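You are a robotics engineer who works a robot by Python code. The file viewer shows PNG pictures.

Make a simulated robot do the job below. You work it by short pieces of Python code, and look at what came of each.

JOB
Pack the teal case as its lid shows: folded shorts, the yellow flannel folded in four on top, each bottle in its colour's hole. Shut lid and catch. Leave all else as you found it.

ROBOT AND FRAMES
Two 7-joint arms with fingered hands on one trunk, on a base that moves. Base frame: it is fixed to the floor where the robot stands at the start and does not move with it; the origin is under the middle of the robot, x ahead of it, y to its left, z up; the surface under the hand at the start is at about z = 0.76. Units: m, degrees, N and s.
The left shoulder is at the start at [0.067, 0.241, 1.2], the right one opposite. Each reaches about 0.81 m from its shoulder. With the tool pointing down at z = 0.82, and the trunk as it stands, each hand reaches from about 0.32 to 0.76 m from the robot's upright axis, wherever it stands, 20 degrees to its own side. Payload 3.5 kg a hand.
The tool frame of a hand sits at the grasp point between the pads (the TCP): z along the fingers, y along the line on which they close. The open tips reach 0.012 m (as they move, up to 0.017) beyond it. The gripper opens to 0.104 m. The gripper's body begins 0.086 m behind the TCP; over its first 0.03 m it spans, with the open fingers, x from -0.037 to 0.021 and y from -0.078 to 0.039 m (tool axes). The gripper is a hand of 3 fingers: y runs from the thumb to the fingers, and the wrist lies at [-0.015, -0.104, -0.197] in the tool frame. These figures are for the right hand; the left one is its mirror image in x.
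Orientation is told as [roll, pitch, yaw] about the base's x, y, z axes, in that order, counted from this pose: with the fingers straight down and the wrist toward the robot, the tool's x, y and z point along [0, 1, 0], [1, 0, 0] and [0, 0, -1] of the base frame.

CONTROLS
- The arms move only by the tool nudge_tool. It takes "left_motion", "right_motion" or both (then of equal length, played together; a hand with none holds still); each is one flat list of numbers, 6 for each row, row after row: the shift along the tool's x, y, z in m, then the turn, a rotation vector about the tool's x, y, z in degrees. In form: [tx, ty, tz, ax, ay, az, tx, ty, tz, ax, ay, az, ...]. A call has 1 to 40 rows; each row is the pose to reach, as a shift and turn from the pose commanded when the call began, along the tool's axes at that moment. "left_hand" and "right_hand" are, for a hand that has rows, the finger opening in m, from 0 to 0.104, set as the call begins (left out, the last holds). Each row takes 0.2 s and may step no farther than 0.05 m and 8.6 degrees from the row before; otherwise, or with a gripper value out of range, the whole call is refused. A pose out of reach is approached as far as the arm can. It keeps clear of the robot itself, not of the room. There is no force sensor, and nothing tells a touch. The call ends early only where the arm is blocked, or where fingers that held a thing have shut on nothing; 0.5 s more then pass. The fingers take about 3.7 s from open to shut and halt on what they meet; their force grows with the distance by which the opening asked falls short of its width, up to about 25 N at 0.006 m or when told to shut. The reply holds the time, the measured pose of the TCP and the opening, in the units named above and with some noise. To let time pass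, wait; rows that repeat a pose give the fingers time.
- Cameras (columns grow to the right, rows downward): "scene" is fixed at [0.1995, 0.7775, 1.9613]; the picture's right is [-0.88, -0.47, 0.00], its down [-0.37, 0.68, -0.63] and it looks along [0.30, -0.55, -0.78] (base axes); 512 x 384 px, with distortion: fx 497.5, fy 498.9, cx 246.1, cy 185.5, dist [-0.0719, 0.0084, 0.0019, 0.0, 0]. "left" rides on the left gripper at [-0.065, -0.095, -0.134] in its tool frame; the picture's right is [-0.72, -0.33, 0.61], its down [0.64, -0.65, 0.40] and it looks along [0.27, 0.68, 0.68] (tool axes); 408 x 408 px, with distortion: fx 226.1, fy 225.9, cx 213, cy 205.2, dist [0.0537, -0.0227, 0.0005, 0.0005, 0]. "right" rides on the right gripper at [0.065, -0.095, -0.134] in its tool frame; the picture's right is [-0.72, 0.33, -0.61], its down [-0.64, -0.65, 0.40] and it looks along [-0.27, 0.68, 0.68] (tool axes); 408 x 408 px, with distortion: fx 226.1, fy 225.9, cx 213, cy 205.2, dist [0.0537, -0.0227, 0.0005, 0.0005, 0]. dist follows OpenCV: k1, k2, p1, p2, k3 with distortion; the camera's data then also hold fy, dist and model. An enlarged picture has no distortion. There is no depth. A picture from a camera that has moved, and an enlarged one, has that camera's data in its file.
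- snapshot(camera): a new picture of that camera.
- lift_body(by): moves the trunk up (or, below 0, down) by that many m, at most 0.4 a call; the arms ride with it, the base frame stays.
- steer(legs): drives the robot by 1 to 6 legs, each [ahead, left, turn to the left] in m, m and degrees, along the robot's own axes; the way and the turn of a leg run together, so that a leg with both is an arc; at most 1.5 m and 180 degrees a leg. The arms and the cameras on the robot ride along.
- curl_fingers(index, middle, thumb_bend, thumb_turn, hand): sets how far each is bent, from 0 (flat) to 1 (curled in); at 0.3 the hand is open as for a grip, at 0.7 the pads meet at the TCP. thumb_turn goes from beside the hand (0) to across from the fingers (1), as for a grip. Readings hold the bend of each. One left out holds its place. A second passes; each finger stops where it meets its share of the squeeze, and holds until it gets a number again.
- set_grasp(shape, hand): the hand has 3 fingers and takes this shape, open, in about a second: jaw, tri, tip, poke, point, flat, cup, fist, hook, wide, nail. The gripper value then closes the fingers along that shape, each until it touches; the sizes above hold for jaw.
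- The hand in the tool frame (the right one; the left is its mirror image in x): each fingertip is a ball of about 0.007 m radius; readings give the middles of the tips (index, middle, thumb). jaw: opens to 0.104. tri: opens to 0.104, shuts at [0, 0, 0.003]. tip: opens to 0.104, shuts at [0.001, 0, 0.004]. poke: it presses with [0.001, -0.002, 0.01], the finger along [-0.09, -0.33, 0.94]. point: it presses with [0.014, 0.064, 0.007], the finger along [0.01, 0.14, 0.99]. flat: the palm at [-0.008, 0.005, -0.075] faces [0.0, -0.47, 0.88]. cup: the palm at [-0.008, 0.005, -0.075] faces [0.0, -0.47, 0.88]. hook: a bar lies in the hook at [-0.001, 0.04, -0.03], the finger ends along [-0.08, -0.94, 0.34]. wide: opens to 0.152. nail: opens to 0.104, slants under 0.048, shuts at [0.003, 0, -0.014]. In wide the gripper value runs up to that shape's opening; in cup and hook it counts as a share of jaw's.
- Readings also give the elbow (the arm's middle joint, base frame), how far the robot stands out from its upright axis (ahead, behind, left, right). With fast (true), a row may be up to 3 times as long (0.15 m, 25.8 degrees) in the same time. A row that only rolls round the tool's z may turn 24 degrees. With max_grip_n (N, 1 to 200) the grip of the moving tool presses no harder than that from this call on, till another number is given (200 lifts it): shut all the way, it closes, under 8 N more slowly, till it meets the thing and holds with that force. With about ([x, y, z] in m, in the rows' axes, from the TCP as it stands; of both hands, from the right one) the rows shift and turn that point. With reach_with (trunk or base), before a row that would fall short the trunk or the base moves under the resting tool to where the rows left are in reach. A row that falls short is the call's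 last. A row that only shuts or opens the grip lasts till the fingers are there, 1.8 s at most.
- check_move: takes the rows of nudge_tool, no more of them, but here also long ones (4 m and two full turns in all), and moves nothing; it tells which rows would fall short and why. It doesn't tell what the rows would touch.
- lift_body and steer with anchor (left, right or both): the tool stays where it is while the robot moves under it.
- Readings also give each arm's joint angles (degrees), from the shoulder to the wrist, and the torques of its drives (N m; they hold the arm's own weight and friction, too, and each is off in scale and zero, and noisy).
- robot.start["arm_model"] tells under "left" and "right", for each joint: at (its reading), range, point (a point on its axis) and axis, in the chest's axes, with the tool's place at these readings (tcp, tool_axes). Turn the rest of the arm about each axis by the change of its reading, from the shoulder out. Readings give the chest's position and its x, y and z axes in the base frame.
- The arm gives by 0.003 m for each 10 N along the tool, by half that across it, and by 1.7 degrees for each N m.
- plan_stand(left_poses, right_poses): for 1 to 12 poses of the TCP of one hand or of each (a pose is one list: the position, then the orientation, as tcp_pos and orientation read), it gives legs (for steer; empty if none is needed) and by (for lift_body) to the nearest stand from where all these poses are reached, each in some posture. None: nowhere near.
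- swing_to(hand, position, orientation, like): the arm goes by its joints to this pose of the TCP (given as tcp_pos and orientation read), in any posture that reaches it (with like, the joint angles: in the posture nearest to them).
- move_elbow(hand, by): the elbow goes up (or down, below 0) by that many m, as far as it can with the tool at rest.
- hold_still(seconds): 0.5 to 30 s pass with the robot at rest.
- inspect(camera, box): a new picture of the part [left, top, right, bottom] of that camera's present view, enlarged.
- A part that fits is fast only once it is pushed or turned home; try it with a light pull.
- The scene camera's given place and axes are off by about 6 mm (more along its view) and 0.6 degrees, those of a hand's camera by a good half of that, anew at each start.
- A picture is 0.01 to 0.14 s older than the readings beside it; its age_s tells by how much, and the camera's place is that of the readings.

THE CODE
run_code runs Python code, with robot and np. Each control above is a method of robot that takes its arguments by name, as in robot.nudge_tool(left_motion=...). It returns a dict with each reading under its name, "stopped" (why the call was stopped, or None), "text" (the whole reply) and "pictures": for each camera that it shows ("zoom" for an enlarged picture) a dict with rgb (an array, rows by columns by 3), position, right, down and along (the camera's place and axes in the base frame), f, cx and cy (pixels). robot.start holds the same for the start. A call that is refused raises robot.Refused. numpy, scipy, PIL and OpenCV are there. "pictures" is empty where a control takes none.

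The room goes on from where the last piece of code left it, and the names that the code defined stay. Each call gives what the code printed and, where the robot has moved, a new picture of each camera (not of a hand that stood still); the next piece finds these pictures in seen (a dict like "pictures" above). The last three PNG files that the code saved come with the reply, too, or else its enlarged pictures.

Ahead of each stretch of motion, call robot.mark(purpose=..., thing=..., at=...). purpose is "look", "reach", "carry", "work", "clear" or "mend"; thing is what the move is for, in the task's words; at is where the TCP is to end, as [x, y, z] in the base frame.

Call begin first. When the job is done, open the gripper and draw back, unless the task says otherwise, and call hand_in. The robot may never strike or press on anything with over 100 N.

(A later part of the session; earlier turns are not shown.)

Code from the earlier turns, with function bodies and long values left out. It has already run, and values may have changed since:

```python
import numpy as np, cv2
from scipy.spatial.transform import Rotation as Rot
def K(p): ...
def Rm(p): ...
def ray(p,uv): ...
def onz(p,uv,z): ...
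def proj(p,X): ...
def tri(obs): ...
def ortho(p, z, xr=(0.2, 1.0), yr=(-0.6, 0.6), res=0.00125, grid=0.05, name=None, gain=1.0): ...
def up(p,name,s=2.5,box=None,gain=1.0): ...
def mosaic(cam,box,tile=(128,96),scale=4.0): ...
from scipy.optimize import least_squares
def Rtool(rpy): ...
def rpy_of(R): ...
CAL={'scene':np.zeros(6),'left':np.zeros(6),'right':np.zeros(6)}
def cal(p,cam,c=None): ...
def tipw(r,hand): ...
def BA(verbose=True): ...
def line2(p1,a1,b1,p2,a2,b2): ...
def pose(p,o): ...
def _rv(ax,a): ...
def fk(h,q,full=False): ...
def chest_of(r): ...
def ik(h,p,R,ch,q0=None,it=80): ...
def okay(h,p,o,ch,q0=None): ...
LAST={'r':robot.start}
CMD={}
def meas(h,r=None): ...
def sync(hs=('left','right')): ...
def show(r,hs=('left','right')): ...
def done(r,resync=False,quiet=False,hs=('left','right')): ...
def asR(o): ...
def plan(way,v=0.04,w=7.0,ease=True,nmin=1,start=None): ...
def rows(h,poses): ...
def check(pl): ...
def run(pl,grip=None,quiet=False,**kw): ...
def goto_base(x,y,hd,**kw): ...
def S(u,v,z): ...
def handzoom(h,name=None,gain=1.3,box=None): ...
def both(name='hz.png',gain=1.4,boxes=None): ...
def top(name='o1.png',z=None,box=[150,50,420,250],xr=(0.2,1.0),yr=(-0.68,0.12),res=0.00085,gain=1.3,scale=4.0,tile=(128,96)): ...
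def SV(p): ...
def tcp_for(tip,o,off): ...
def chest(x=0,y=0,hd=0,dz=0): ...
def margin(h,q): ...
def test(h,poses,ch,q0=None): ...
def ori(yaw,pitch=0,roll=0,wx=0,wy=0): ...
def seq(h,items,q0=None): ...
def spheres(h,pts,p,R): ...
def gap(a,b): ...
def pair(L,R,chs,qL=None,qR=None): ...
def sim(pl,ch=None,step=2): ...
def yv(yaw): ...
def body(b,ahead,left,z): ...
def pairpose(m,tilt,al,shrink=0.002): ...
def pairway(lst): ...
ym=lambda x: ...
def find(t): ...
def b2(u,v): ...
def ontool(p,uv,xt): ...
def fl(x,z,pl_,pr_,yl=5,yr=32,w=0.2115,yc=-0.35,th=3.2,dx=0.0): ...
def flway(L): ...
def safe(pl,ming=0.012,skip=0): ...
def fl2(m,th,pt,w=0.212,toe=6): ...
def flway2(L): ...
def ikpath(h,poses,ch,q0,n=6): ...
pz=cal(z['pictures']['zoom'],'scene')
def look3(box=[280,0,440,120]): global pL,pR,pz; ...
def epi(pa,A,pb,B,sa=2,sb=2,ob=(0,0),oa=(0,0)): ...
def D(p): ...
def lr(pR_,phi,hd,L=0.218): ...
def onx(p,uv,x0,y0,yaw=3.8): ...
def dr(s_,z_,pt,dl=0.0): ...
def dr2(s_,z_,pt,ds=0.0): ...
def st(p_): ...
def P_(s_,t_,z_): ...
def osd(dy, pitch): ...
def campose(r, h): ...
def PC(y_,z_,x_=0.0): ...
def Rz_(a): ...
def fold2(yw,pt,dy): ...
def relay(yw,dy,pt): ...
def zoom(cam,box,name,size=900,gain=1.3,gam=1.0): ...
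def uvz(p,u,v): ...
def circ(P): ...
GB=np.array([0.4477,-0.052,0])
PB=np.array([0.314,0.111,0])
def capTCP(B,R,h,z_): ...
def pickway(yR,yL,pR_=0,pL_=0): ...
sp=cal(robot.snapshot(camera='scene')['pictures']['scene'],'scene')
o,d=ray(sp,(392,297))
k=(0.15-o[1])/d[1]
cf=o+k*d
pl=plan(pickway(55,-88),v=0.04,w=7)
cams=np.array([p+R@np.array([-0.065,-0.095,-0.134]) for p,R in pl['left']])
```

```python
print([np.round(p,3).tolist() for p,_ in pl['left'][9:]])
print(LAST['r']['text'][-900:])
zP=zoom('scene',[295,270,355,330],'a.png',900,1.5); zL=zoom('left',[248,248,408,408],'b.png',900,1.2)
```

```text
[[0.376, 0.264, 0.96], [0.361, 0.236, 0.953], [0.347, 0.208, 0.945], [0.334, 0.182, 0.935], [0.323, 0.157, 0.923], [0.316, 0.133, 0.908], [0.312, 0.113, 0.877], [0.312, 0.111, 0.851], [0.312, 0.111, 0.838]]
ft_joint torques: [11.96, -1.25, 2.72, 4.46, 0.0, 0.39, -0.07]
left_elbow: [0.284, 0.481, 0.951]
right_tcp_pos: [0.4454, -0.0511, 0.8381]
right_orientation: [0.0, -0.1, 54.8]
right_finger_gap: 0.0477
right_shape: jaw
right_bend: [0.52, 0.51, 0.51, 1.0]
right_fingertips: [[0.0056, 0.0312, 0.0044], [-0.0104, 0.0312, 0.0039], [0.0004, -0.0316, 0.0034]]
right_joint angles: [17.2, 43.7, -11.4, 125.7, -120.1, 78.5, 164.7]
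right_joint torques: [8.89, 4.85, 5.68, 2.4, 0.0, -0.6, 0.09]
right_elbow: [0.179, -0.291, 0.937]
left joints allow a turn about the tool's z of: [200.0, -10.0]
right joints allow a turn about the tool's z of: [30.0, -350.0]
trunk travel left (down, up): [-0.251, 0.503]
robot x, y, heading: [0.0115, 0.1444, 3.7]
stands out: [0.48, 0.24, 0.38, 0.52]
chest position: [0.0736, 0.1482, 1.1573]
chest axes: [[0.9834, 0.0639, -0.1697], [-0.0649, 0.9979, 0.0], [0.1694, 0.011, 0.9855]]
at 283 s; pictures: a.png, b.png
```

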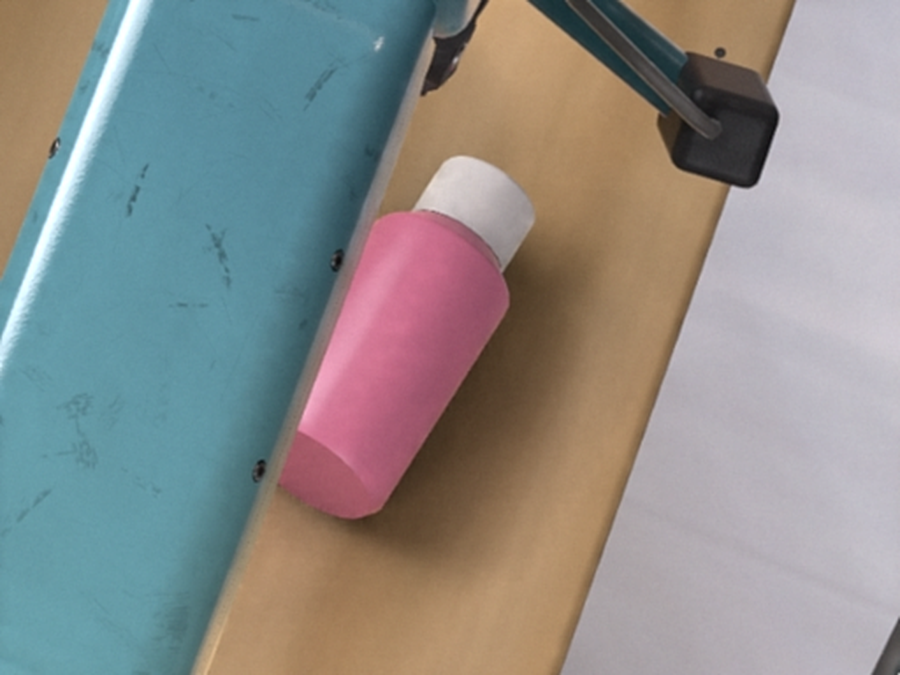

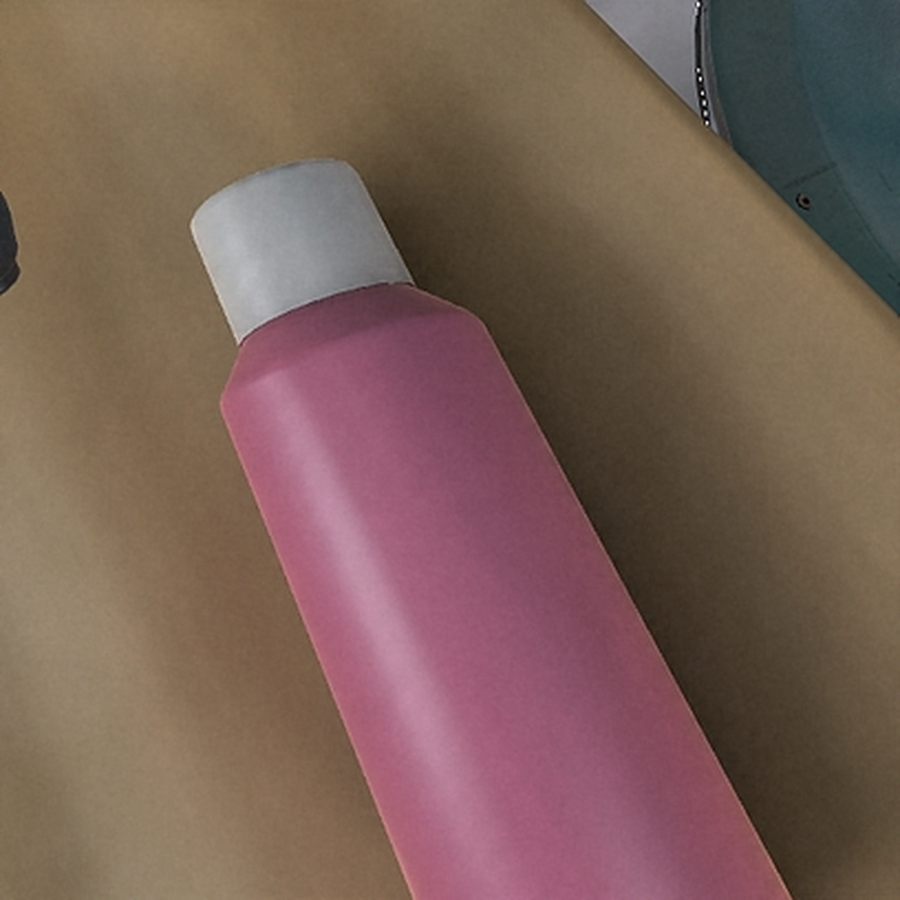

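```python
def bottle_pts(c,a):
    a=a/np.linalg.norm(a); e1=np.cross(a,[0.3,0.2,1.0]); e1/=np.linalg.norm(e1); e2=np.cross(a,e1)
    th=np.linspace(0,2*np.pi,48,endpoint=False); ring=lambda r_,h_: c+a*h_+r_*(np.outer(np.cos(th),e1)+np.outer(np.sin(th),e2))
    return [ring(0.018,0),ring(0.018,0.06),ring(0.0124,0.066),ring(0.0124,0.084)]
def draw_b(p,name,c,a,out):
    im=cv2.imread(name)
    for rg in bottle_pts(np.array(c),np.array(a,float)):
        q=proj(p,rg)*p['k']; cv2.polylines(im,[q.round().astype(np.int32)],True,(0,255,255),1,cv2.LINE_AA)
    cv2.imwrite(out,im)
b1=onz(zP,uvz(zP,328,474),0.778); c1=onz(zP,uvz(zP,488,188),0.778); print(b1,c1,np.linalg.norm(b1-c1))
c2=onz(zL,uvz(zL,272,195),0.778); s2=onz(zL,uvz(zL,355,362),0.778); m2=onz(zL,uvz(zL,598,895),0.778); print(c2,s2,m2)
axp=(c2-m2)/np.linalg.norm(c2-m2); print(axp,np.degrees(np.arctan2(axp[1],axp[0])),(c1-b1)/np.linalg.norm(c1-b1))
baseP=c2-axp*0.084
draw_b(zP,'a.png',baseP,axp,'a2.png'); draw_b(zL,'b.png',baseP,axp,'b2.png')
print(baseP)
for uv in [(780,30),(565,670)]: print('edge',np.round(onz(zP,uvz(zP,*uv),0.76),3))
```

```text
[0.2958 0.2213 0.778 ] [0.2909 0.1374 0.778 ] 0.08406384844438079
[0.2889 0.1422 0.778 ] [0.2909 0.1656 0.778 ] [0.2978 0.2197 0.778 ]
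[-0.1134 -0.9935  0.    ] -96.51380793993307 [-0.0591 -0.9983  0.    ]
[0.2984 0.2257 0.778 ]
edge [0.245 0.055 0.76 ]
edge [0.232 0.231 0.76 ]
at 283 s; pictures: a2.png, b2.png
```

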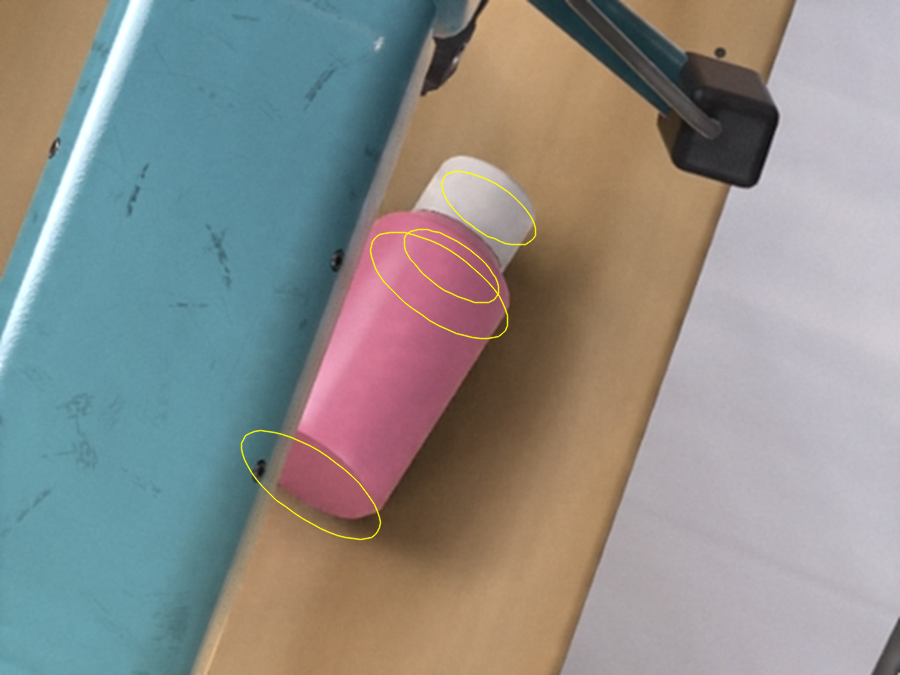

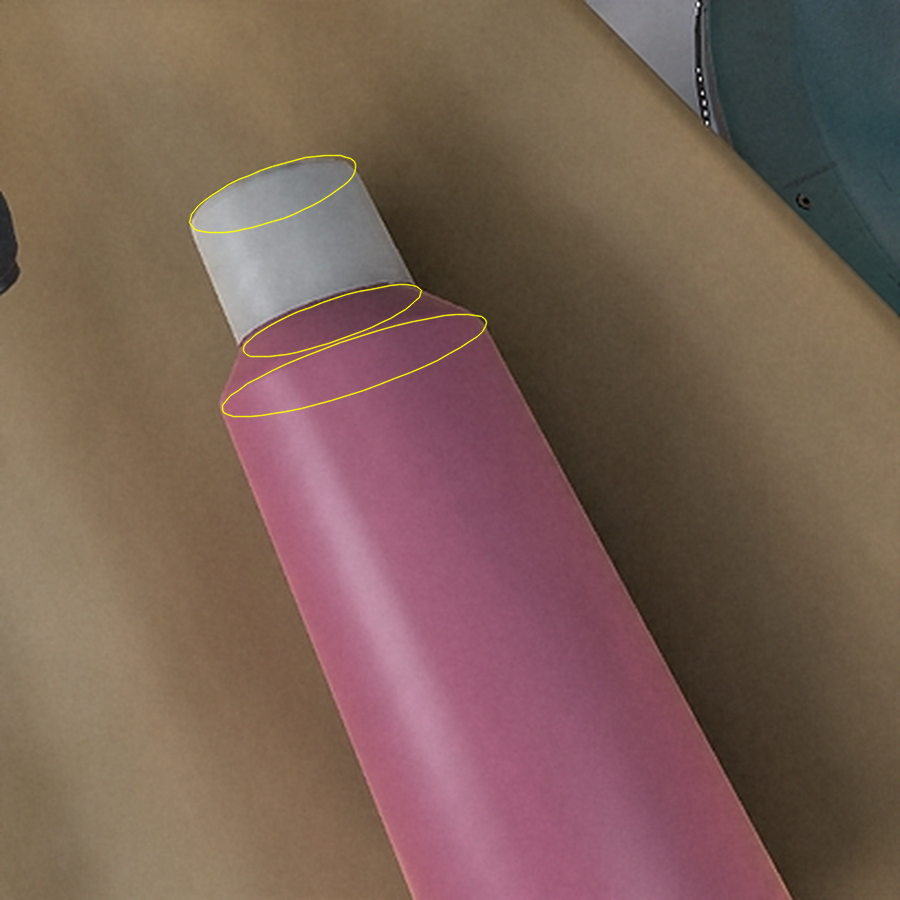

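```python
def drawtips(p,name,h,out):
    im=cv2.imread(name); T=tipw(LAST['r'],h)
    for x in T:
        q=proj(p,x[None])[0]*p['k']; rad=0.007*p['f']*p['k']/((x-np.array(p['position']))@np.array(p['along']))
        cv2.circle(im,tuple(int(round(v)) for v in q),int(round(rad)),(0,255,255),1,cv2.LINE_AA)
    cv2.imwrite(out,im)
z1=zoom('left',[170,190,280,320],'a.png',800,1.6,0.8); drawtips(z1,'a.png','left','a2.png')
z2=zoom('right',[165,195,275,325],'b.png',800,1.6,0.8); drawtips(z2,'b.png','right','b2.png'); draw_b(z2,'b2.png',[0.4477,-0.052,0.76],[0,0,1],'b2.png')
z3=zoom('scene',[270,170,370,310],'c.png',1024,1.6,0.9); drawtips(z3,'c.png','right','c2.png'); drawtips(z3,'c2.png','left','c2.png')
A=np.hstack([cv2.imread('a2.png'),cv2.imread('b2.png')]); cv2.imwrite('a2.png',A)
import os; os.remove('b2.png'); os.remove('a.png'); os.remove('b.png'); os.remove('c.png')
print(CAL)
```

```text
{'scene': array([ 0.0012, -0.0009,  0.001 ,  0.0065, -0.0037, -0.0013]), 'left': array([-0.0008,  0.0002, -0.0015,  0.0005, -0.0006,  0.0027]), 'right': array([ 0.0022, -0.0002,  0.0008,  0.0001, -0.003 , -0.0032])}
at 283 s; pictures: c2.png, a2.png
```

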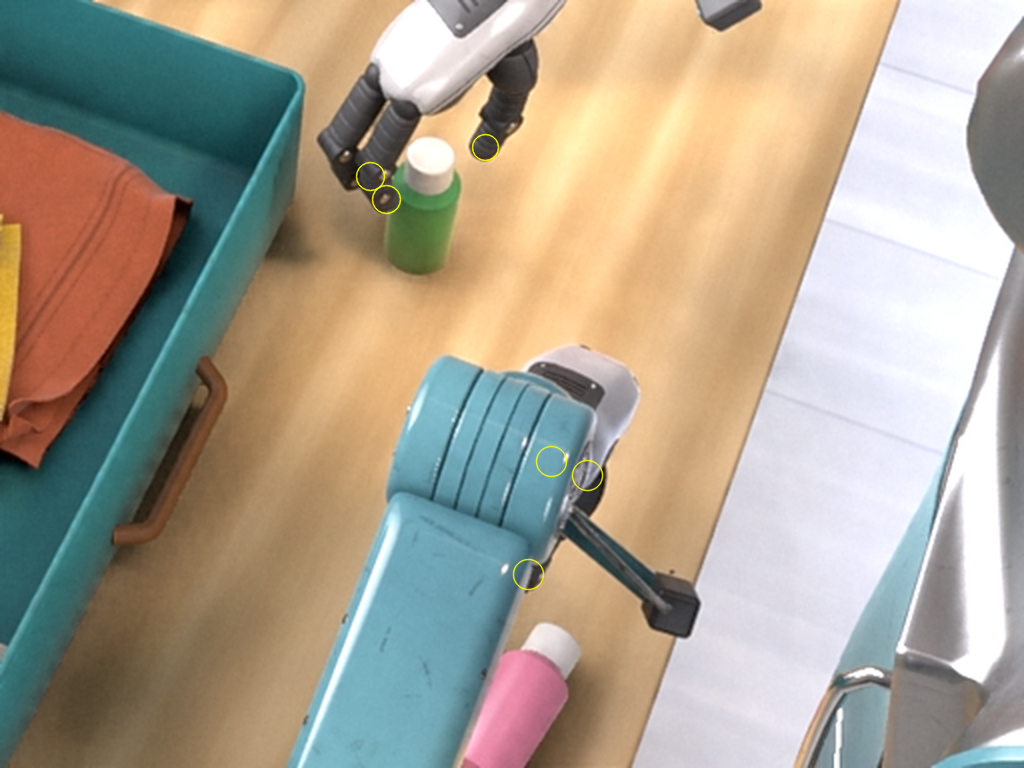

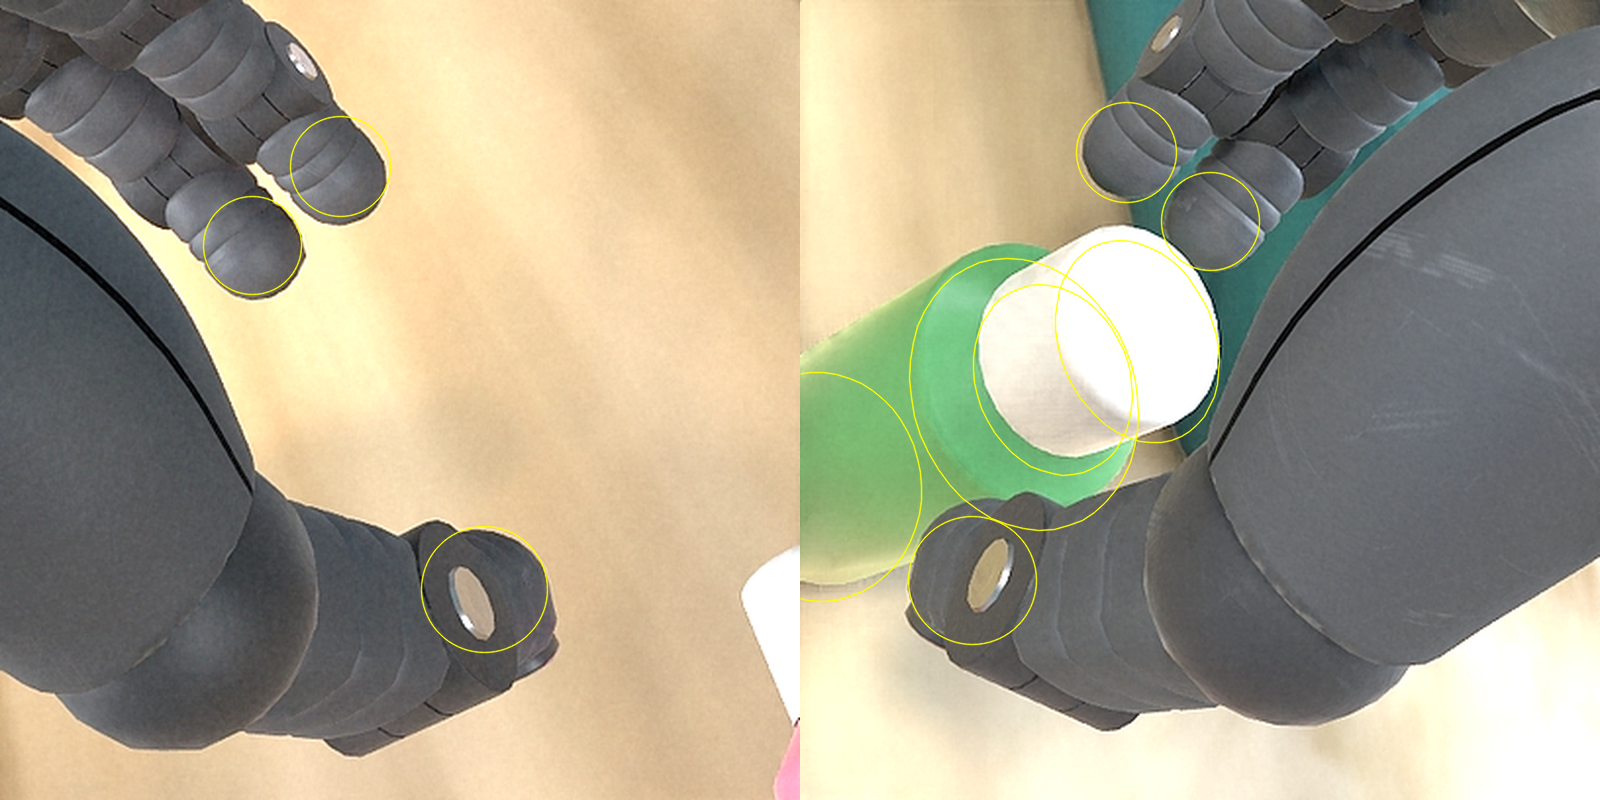

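```python
def silfit(p,pts,c0,a0=(0,0,1),free='xy',show=None):
    # fit the bottle's outline (convex hulls of body and cap) to outline points given in picture px; pts: list of (u,v,part)
    from scipy.spatial import ConvexHull
    def model(x):
        c=np.array(c0,float); a=np.array(a0,float)
        c[:2]+=x[:2]; i=2
        if 'z' in free: c[2]+=x[i]; i+=1
        if 't' in free: a=Rot.from_rotvec([x[i],x[i+1],0]).apply(a)
        return c,a
    def res(x):
        c,a=model(x); rg=bottle_pts(c,a); out=[]
        H={'b':ConvexHull(proj(p,np.vstack(rg[:2]))*p['k']).equations,'c':ConvexHull(proj(p,np.vstack(rg[2:]))*p['k']).equations}
        for u,v,k in pts: out.append((H[k][:,:2]@[u,v]+H[k][:,2]).max())
        return np.array(out)
    n=2+('z' in free)+2*('t' in free)
    s_=least_squares(res,np.zeros(n),diff_step=None,x_scale=[0.001]*(2+('z' in free))+[0.02]*(2*('t' in free)))
    return model(s_.x),np.round(s_.fun,1)
pts=[(320,225,'c'),(385,255,'c'),(417,340,'c'),(385,412,'c'),(262,456,'c'),(180,360,'c'),(215,272,'c'),(100,301,'b'),(10,350,'b'),(205,243,'b')]
(cG,aG),rs=silfit(z2,pts,[0.4477,-0.052,0.76]); print(cG,rs)
qL=np.array(LAST['r']['left_joint angles'])
PKc=np.array([0.2985,0.2245,0.778]); aP=np.array([-0.105,-0.9945,0]); gP=PKc+aP*0.042
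for bx,by in [(-0.13,0.144),(-0.13,0.08)]:
    ch=chest(bx,by,3.7,-0.045)
    for al in [25,35]:
        Pp=[([0.312+bx-0.0115,0.112+by-0.144,0.90],ori(-88)),(gP+[0,-0.02,0.08],ori(-6,0,al)),(gP,ori(-6,0,al)),(gP+[0.03,0,0.06],ori(-6,0,al-20)),([0.36,0.19,0.83],ori(-6,0,al-90)),([0.36,0.19,0.802],ori(-6,0,al-90)),([0.36,0.19,0.838],ori(-6,0,0))]
        o=ikpath('left',Pp,ch,qL); print(bx,by,al,[(x[1],x[2]) for x in o],o[1][0],o[4][0],o[4][3])
```

```text
[ 0.4485 -0.0498  0.76  ] [-1.   0.3 -3.4 -3.5 -0.  -2.1  2.5 -5.7 -1.2  0.2]
-0.13 0.144 25 [(0.0001, 0.0), (0.0, 0.0), (0.0, 0.0), (0.0001, 0.0), (0.0001, 0.0), (0.0002, 0.0)] [77, 3, -106, 102, 27, -104, 86] [60, 41, -90, 93, 42, 3, 89] [0.11, 0.58, 1.0]
-0.13 0.144 35 [(0.0002, 0.0), (0.0003, 0.0), (0.0, 0.0), (0.0002, 0.0), (0.0001, 0.0), (0.0001, 0.0)] [84, -7, -116, 95, 38, -106, 89] [63, 41, -90, 99, 28, -10, 99] [0.12, 0.58, 1.01]
-0.13 0.08 25 [(0.0001, 0.0), (0.0, 0.0), (0.0, 0.0), (0.0001, 0.0), (0.0001, 0.0), (0.0002, 0.1)] [76, 16, -105, 112, 23, -104, 83] [77, 46, -114, 92, 59, 19, 82] [0.13, 0.54, 1.05]
-0.13 0.08 35 [(0.0001, 0.0), (0.0003, 0.0), (0.0, 0.0), (0.0001, 0.0), (0.0001, 0.0), (0.0002, 0.0)] [85, 5, -118, 106, 34, -106, 90] [70, 49, -100, 98, 40, 0, 91] [0.11, 0.55, 1.04]
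at 283 s; pictures: none, as the robot has not moved
```

```python
pRc,RR=CMD['right']; pLc,RL=CMD['left']
pg=capTCP(np.array([0.4485,-0.0498,0]),RR,'right',0.8385)
robot.mark(purpose='reach',thing='green bottle',at=pg.round(3).tolist())
r=run({'right':[(pg,RR)]*7},grip={'right':0.0},max_grip_n=14)
z2=zoom('right',[130,195,260,325],'b.png',900,1.2,0.9)
pl=plan({'right':[(pg+[0,0,0.05],RR),(pg+[0.0,-0.01,0.11],ori(58,-5))],'left':[(pLc+[0,0,0.03],RL),(pLc+[0.005,0,0.06],RL)]},v=0.03,w=6)
print(safe(pl))
```

```text
t 285.0 stopped None base [0.0115, 0.1444, 3.7] chest [0.0737, 0.1482, 1.1573]
  right [0.4467, -0.0491, 0.8385] [-0.1, -0.1, 54.8] gap 0.0163 bend [0.65, 0.66, 0.62, 1.0] 
     tips [[0.006, 0.0145, 0.0041], [-0.0114, 0.012, 0.0048], [0.0011, -0.0191, 0.0034]] 
     q [17.8, 43.4, -11.8, 125.5, -120.4, 78.7, 165.0] tq [8.87, 4.87, 5.63, 2.17, 0.06, -0.68, 0.08] elb [0.181, -0.289, 0.937]
   err right [ 0.1 -0.   0. ]
min gap 0.138 at 3 elbow z min {'left': np.float64(0.954), 'right': np.float64(0.94)}
6 rows: every row is in reach
left fingertips at the last pose, as now bent (base frame): [[0.312, 0.08, 0.893], [0.329, 0.081, 0.893], [0.316, 0.143, 0.894]]
right fingertips at the last pose, as now bent (base frame): [[0.449, -0.044, 0.946], [0.463, -0.055, 0.946], [0.436, -0.074, 0.944]]
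True
at 285 s; pictures: scene, right, b.png
```

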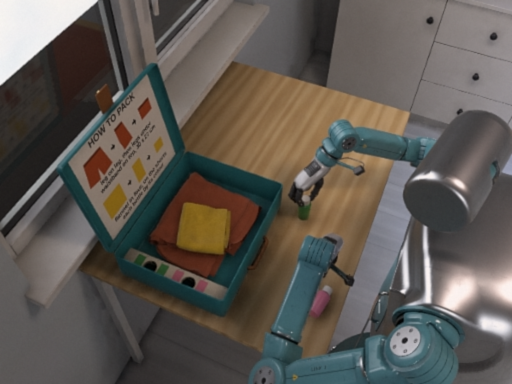

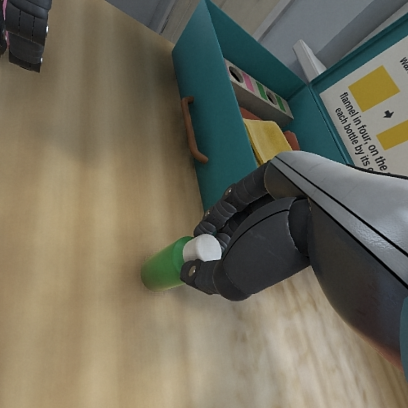

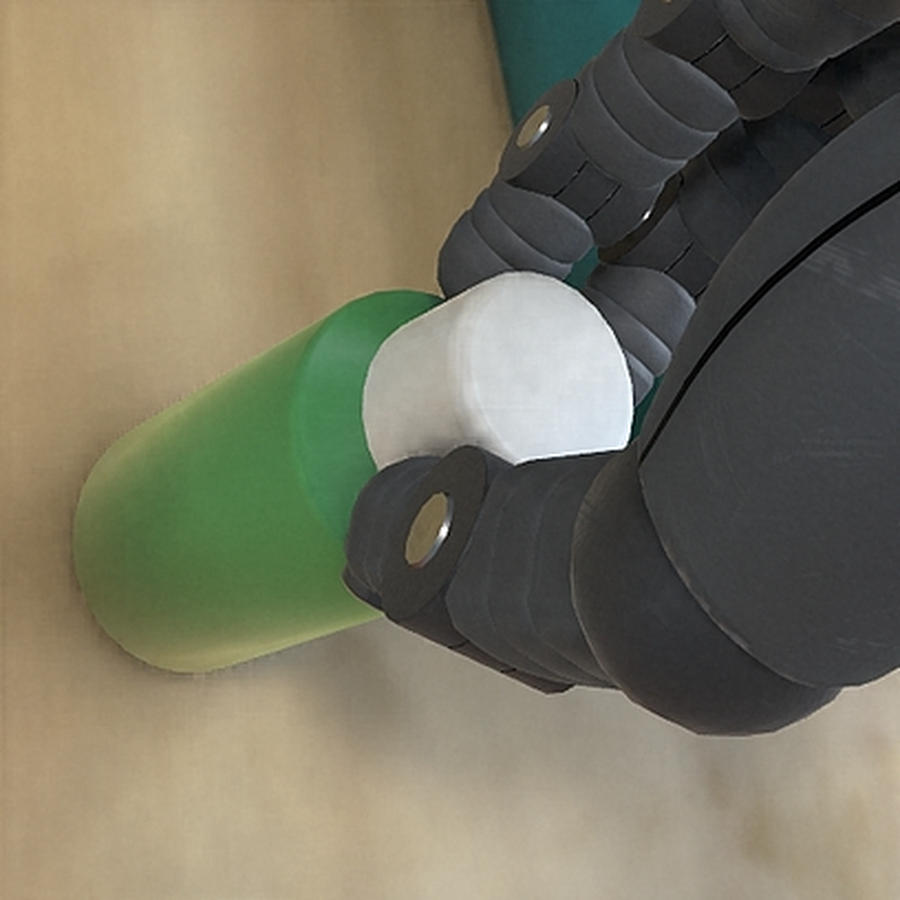

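```python
robot.mark(purpose='carry',thing='green bottle',at=[0.447,-0.059,0.95])
r=run(pl)
if not r['stopped'] and r['right_finger_gap']>0.012:
    robot.mark(purpose='mend',thing='pink bottle',at=gP.round(3).tolist())
    r=goto_base(-0.125,0.11,3.7)
    look3([270,230,390,350])
```

```text
t 286.7 stopped None base [0.0115, 0.1444, 3.7] chest [0.0737, 0.1482, 1.1573]
  right [0.4468, -0.0583, 0.9486] [0.0, -5.2, 57.8] gap 0.0144 bend [0.65, 0.66, 0.62, 1.0] 
     tips [[0.0071, 0.0136, 0.0044], [-0.0114, 0.012, 0.0048], [0.0011, -0.0191, 0.0034]] 
     q [28.3, 47.2, -2.6, 130.3, -104.1, 88.0, 169.2] tq [10.23, 5.16, 5.81, 0.89, 0.02, -0.73, 0.1] elb [0.216, -0.305, 0.968]
  left [0.3163, 0.1115, 0.8972] [0.0, 0.1, -88.1] gap 0.0471 bend [0.52, 0.51, 0.52, 1.0] 
     tips [[-0.0063, 0.031, 0.0035], [0.0115, 0.0309, 0.0037], [-0.0001, -0.0315, 0.003]] 
     q [60.8, 17.2, -67.1, 127.1, 60.9, -81.0, 3.3] tq [13.55, -2.33, 2.71, 3.24, -0.06, 0.37, -0.07] elb [0.31, 0.469, 0.976]
   err right [0.2 0.8 0.1]
   err left [-0.7  0.1 -1.3]
t 288.2 stopped None base [-0.1199, 0.1082, 4.0] chest [-0.0622, 0.1133, 1.1573]
  left [0.1809, 0.0771, 0.8978] [0.0, 0.1, -88.0] gap 0.0471 bend [0.52, 0.51, 0.52, 1.0] 
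     tips [[-0.0063, 0.031, 0.0035], [0.0115, 0.0309, 0.0037], [-0.0001, -0.0315, 0.003]] 
     q [60.8, 17.3, -67.1, 127.2, 60.9, -81.0, 3.3] tq [13.11, -1.39, 2.77, 3.19, -0.05, 0.37, -0.07] elb [0.174, 0.434, 0.977]
  right [0.3113, -0.0928, 0.9487] [0.0, -5.2, 57.9] gap 0.0144 bend [0.65, 0.66, 0.62, 1.0] 
     tips [[0.0071, 0.0136, 0.0044], [-0.0114, 0.012, 0.0048], [0.0011, -0.0191, 0.0034]] 
     q [28.3, 47.2, -2.7, 130.2, -104.1, 88.0, 169.2] tq [10.44, 5.4, 6.02, 0.96, 0.02, -0.74, 0.11] elb [0.081, -0.339, 0.968]
at 288 s; pictures: scene, right, left, h.png, s.png
```

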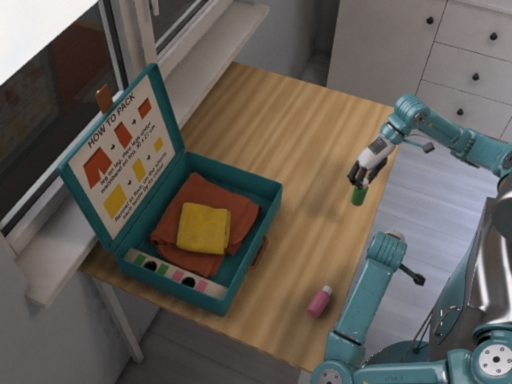

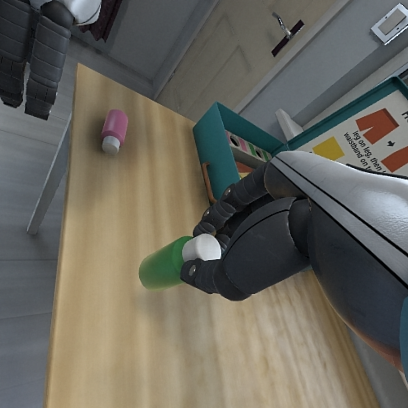

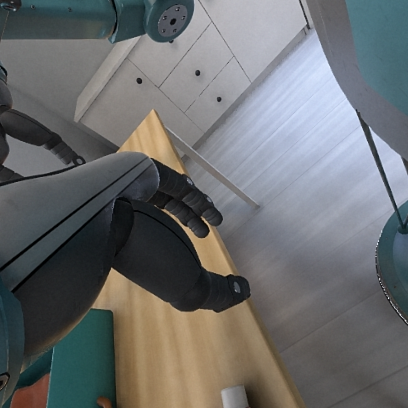

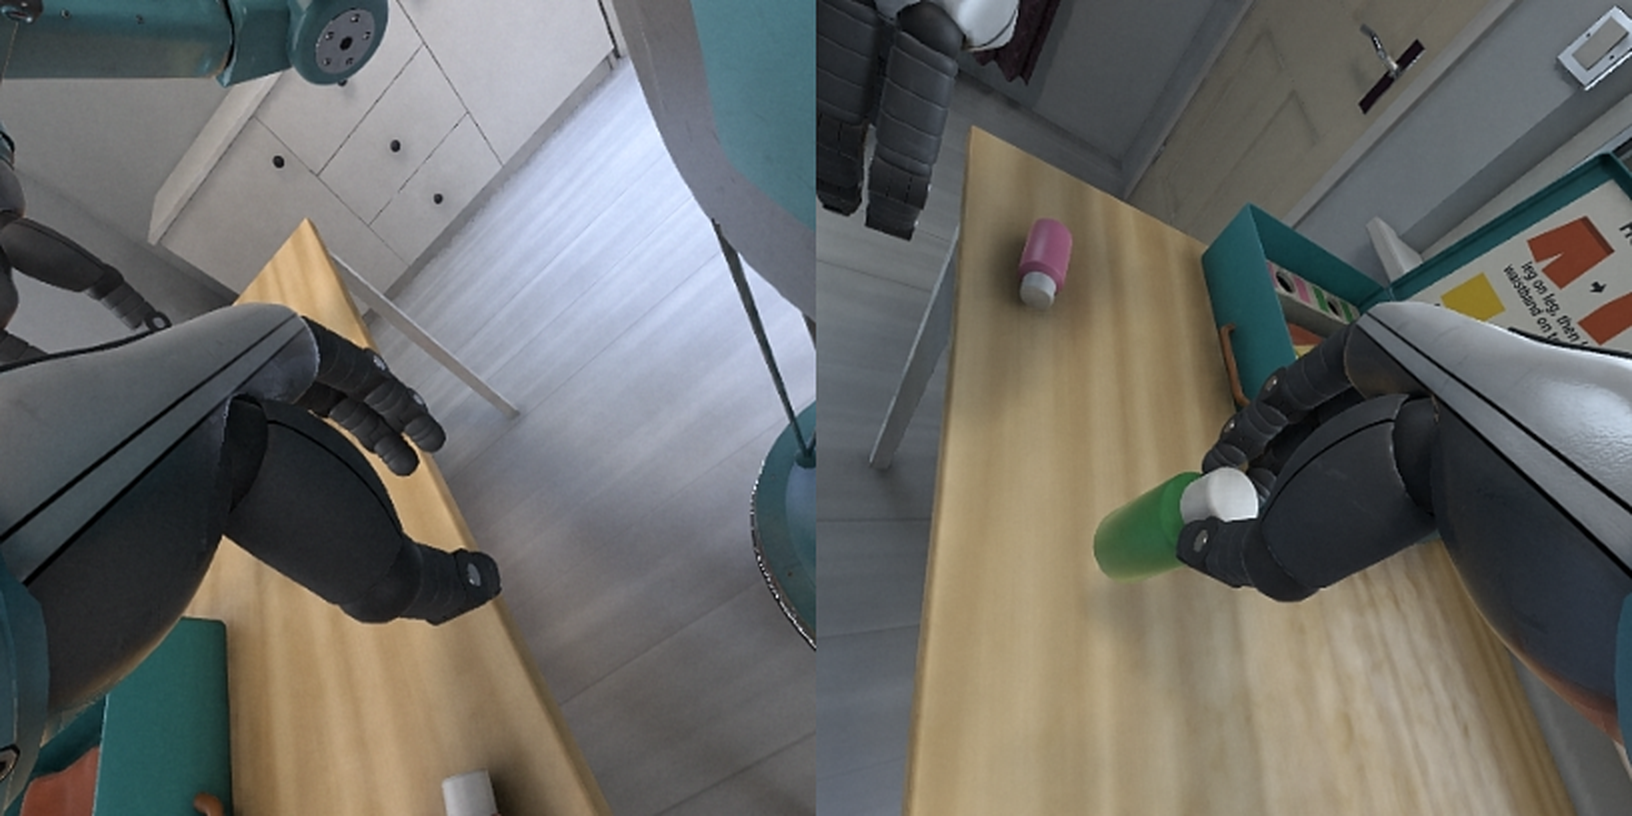

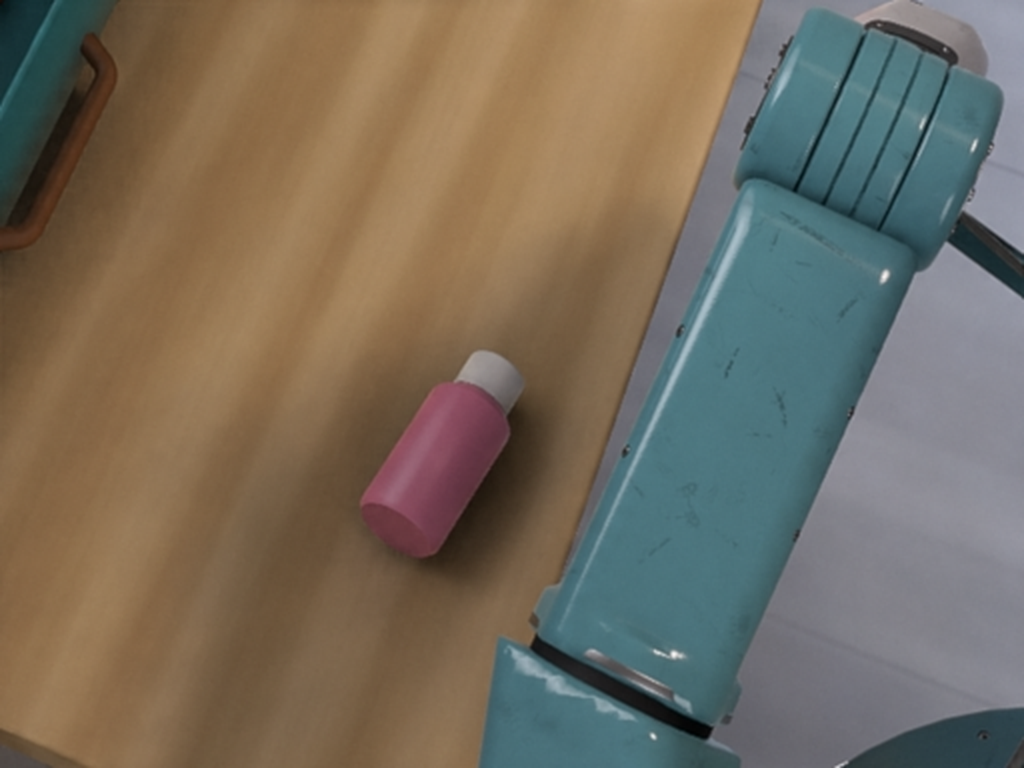

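```python
b1=onz(pz,(398/2,530/2),0.778); c1=onz(pz,(497/2,372/2),0.778); print(b1,c1)
AL=30
RP=ori(-6,0,AL); gP=np.array([0.2935,0.1805,0.778])
pG=gP-RP@np.array([0.002,0.0005,0.003])
pPre=pG+np.array([0,-0.015,0.055])
pl=plan({'left':[(np.array([0.25,0.13,0.885]),ori(-48,0,12)),(pPre+[0,0,0.012],RP),(pPre,RP)]},v=0.03,w=7)
if safe(pl):
    r=run(pl,grip={'left':0.062})
    zL=zoom('left',[140,180,340,380],'b.png',900,1.3,0.9)
```

```text
[0.2981 0.2263 0.778 ] [0.2895 0.1431 0.778 ]
min gap 0.139 at 0 elbow z min {'left': np.float64(0.965), 'right': np.float64(0.968)}
15 rows: every row is in reach
left fingertips at the last pose, as now bent (base frame): [[0.323, 0.156, 0.828], [0.325, 0.171, 0.837], [0.261, 0.167, 0.832]]
t 291.8 stopped None base [-0.1204, 0.1081, 4.0] chest [-0.0624, 0.113, 1.1574]
  left [0.2923, 0.1621, 0.8346] [30.0, 0.2, -6.1] gap 0.0599 bend [0.47, 0.46, 0.47, 1.0] 
     tips [[-0.0053, 0.0387, 0.0043], [0.0105, 0.0379, 0.0039], [0.0002, -0.0387, 0.0032]] 
     q [82.2, 2.8, -103.0, 108.9, 33.7, -114.1, 83.6] tq [15.26, -1.44, 3.43, 2.47, -0.48, -0.23, -0.09] elb [0.228, 0.36, 1.057]
   err left [-0.4 -0.2  0. ]
at 292 s; pictures: scene, left, b.png
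```

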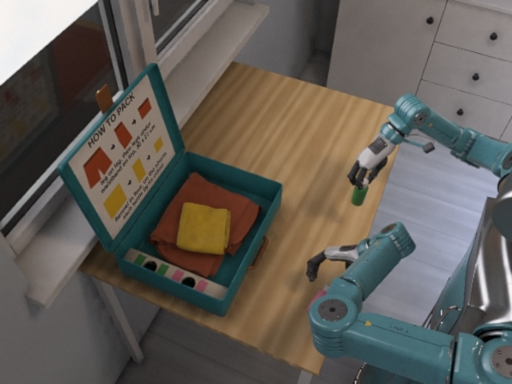

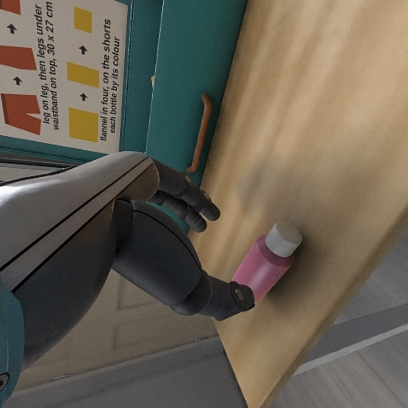

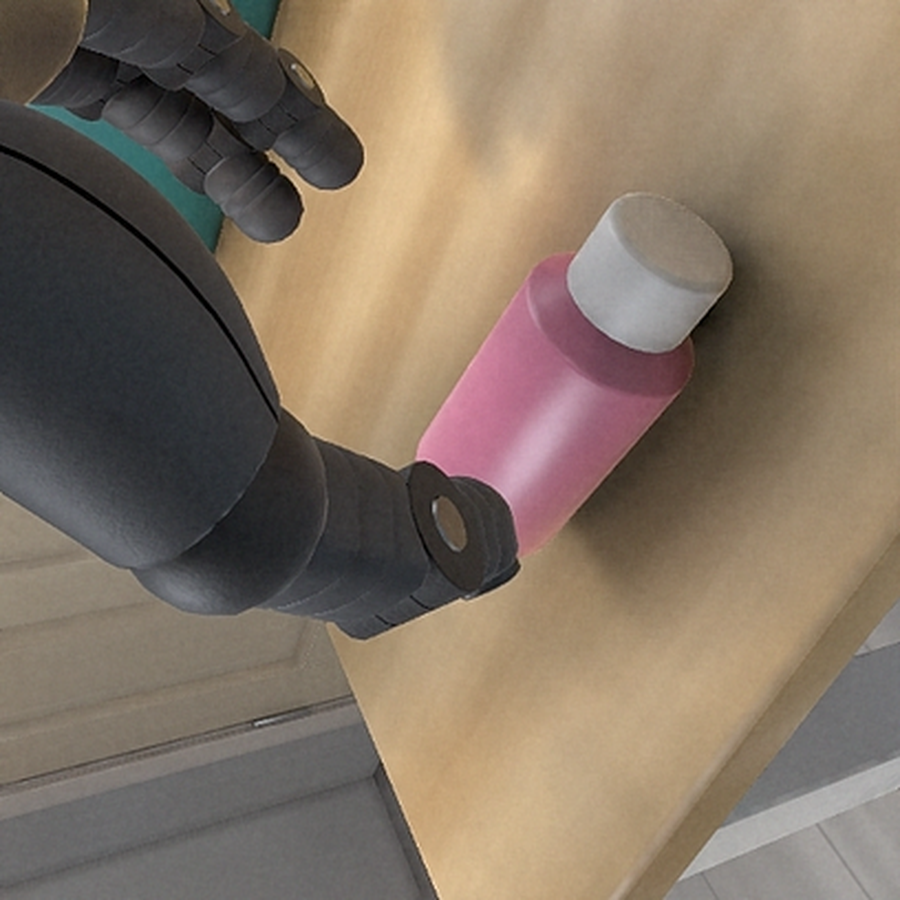

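```python
c2=onz(zL,uvz(zL,671,242),0.778); print('cap top',c2)
draw_b(zL,'b.png',[0.2983,0.2258,0.778],[-0.105,-0.9945,0],'b2.png')
err=c2-np.array([0.2895,0.1425,0.778]); print(err)
if np.linalg.norm(err)<0.005:
    pG2=pG+err*[1,1,0]
    pl=plan({'left':[(pG2+[0,-0.004,0.022],RP),(pG2,RP)]},v=0.016,w=7)
    if safe(pl):
        r=run(pl,quiet=True)
        r=run({'left':[(pG2,RP)]*7},grip={'left':0.0},max_grip_n=14)
        zL=zoom('left',[140,170,320,350],'b.png',900,1.3,0.9)
```

```text
cap top [0.2884 0.144  0.778 ]
[-0.0011  0.0015  0.    ]
min gap 0.146 at 0 elbow z min {'left': np.float64(1.036), 'right': np.float64(0.968)}
6 rows: every row is in reach
left fingertips at the last pose, as now bent (base frame): [[0.329, 0.172, 0.773], [0.331, 0.186, 0.782], [0.253, 0.185, 0.777]]
   err left [-0.3 -0.1 -0.3]
t 296.4 stopped None base [-0.1204, 0.1081, 4.0] chest [-0.0624, 0.113, 1.1574]
  left [0.2912, 0.1787, 0.7793] [30.0, 0.2, -6.1] gap 0.0279 bend [0.6, 0.6, 0.58, 1.0] 
     tips [[-0.0064, 0.0202, 0.0043], [0.0113, 0.0208, 0.0041], [-0.0005, -0.0238, 0.0023]] 
     q [77.2, 5.2, -108.5, 105.7, 27.2, -108.5, 85.0] tq [15.3, -2.43, 3.16, 2.48, -0.49, -0.31, -0.04] elb [0.217, 0.373, 1.029]
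   err left [-0.3 -0.2 -0.3]
at 296 s; pictures: scene, left, b2.png, b.png
```

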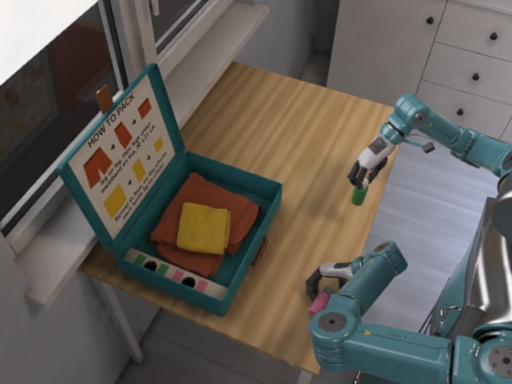

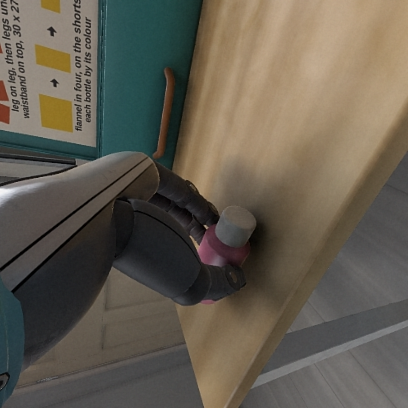

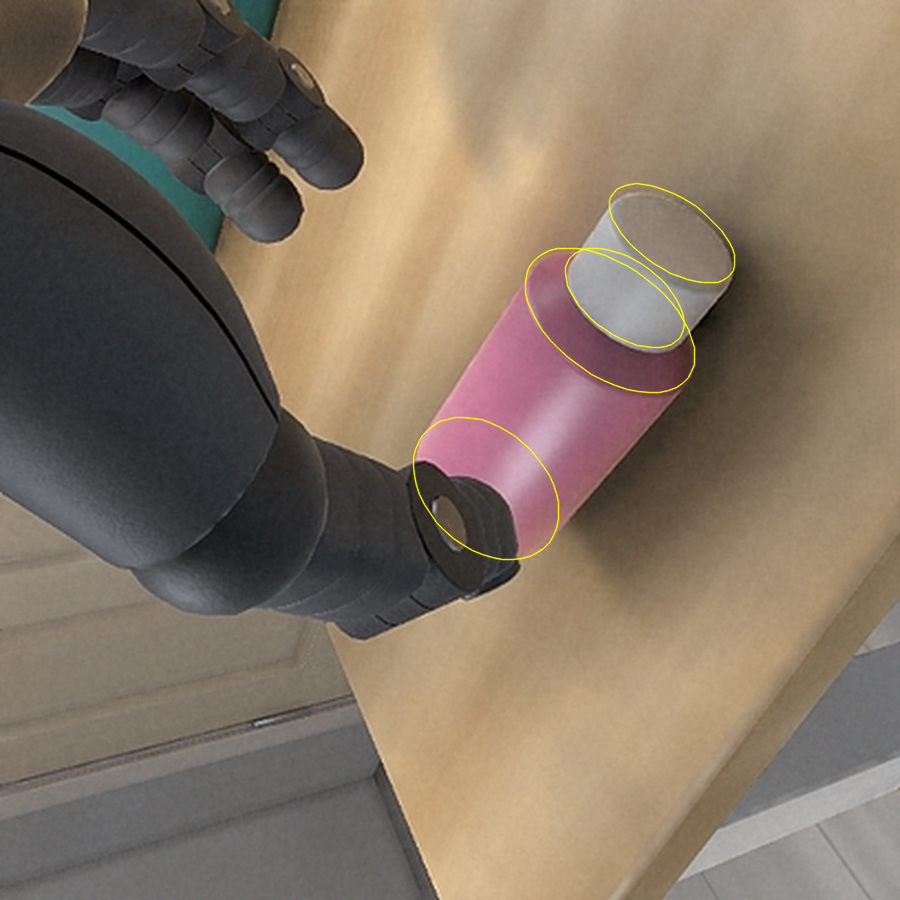

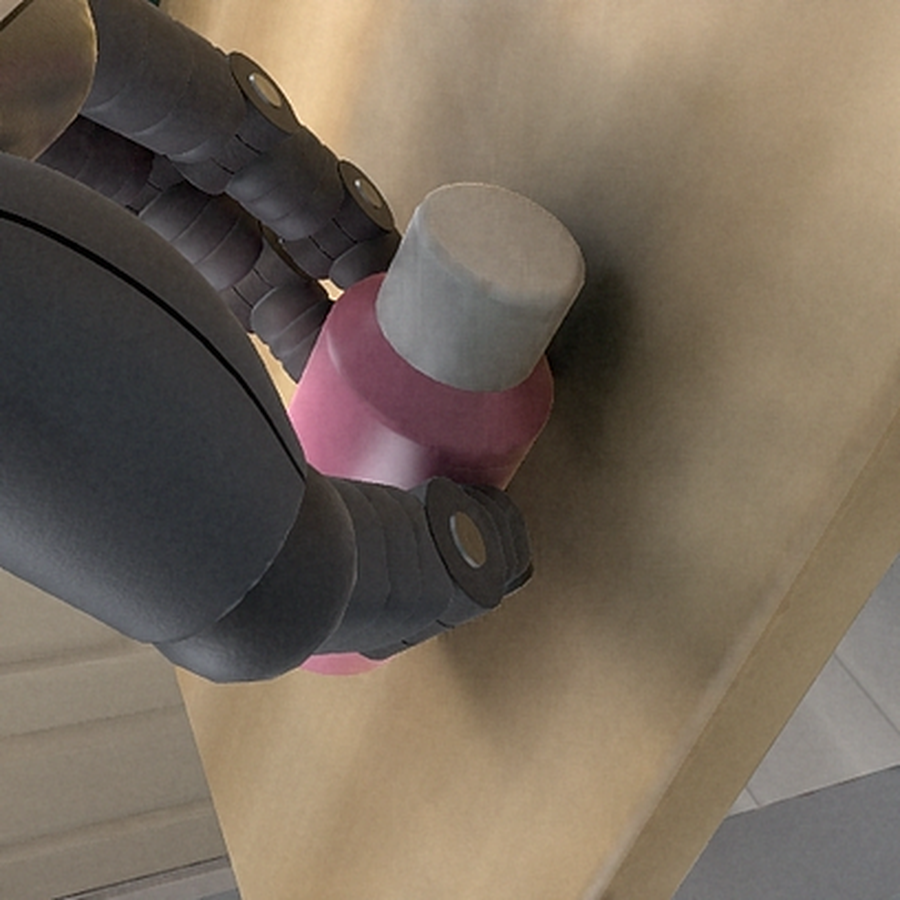

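```python
pLc,RL=CMD['left']
SB=np.array([0.36,0.19,0])
pl=plan({'left':[(pLc+[0.003,0,0.025],ori(-6,0,AL-4)),(np.array([0.325,0.185,0.835]),ori(-6,0,AL-45)),(SB+[0,0,0.826],ori(-6,0,AL-90))]},v=0.025,w=7)
if safe(pl):
    r=run(pl)
    zL=zoom('left',[140,170,320,350],'b.png',900,1.3,0.9)
    zP=zoom('scene',[270,255,330,300],'a.png',900,1.5)
```

```text
min gap 0.162 at 0 elbow z min {'left': np.float64(1.028), 'right': np.float64(0.968)}
15 rows: every row is in reach
left fingertips at the last pose, as now bent (base frame): [[0.379, 0.182, 0.829], [0.381, 0.19, 0.814], [0.336, 0.19, 0.824]]
t 299.8 stopped None base [-0.1204, 0.1081, 4.0] chest [-0.0622, 0.113, 1.1572]
  left [0.3601, 0.1906, 0.8259] [-60.1, -0.2, -5.8] gap 0.0277 bend [0.6, 0.6, 0.58, 1.0] 
     tips [[-0.0064, 0.0202, 0.0043], [0.0113, 0.0208, 0.0041], [-0.0005, -0.0238, 0.0023]] 
     q [65.2, 48.5, -92.0, 101.3, 44.5, -1.6, 86.8] tq [15.23, 2.85, 3.64, 3.38, -0.01, 0.63, -0.06] elb [0.109, 0.573, 1.027]
   err left [ 0.1  0.6 -0.1]
at 300 s; pictures: scene, left, b.png, a.png
```

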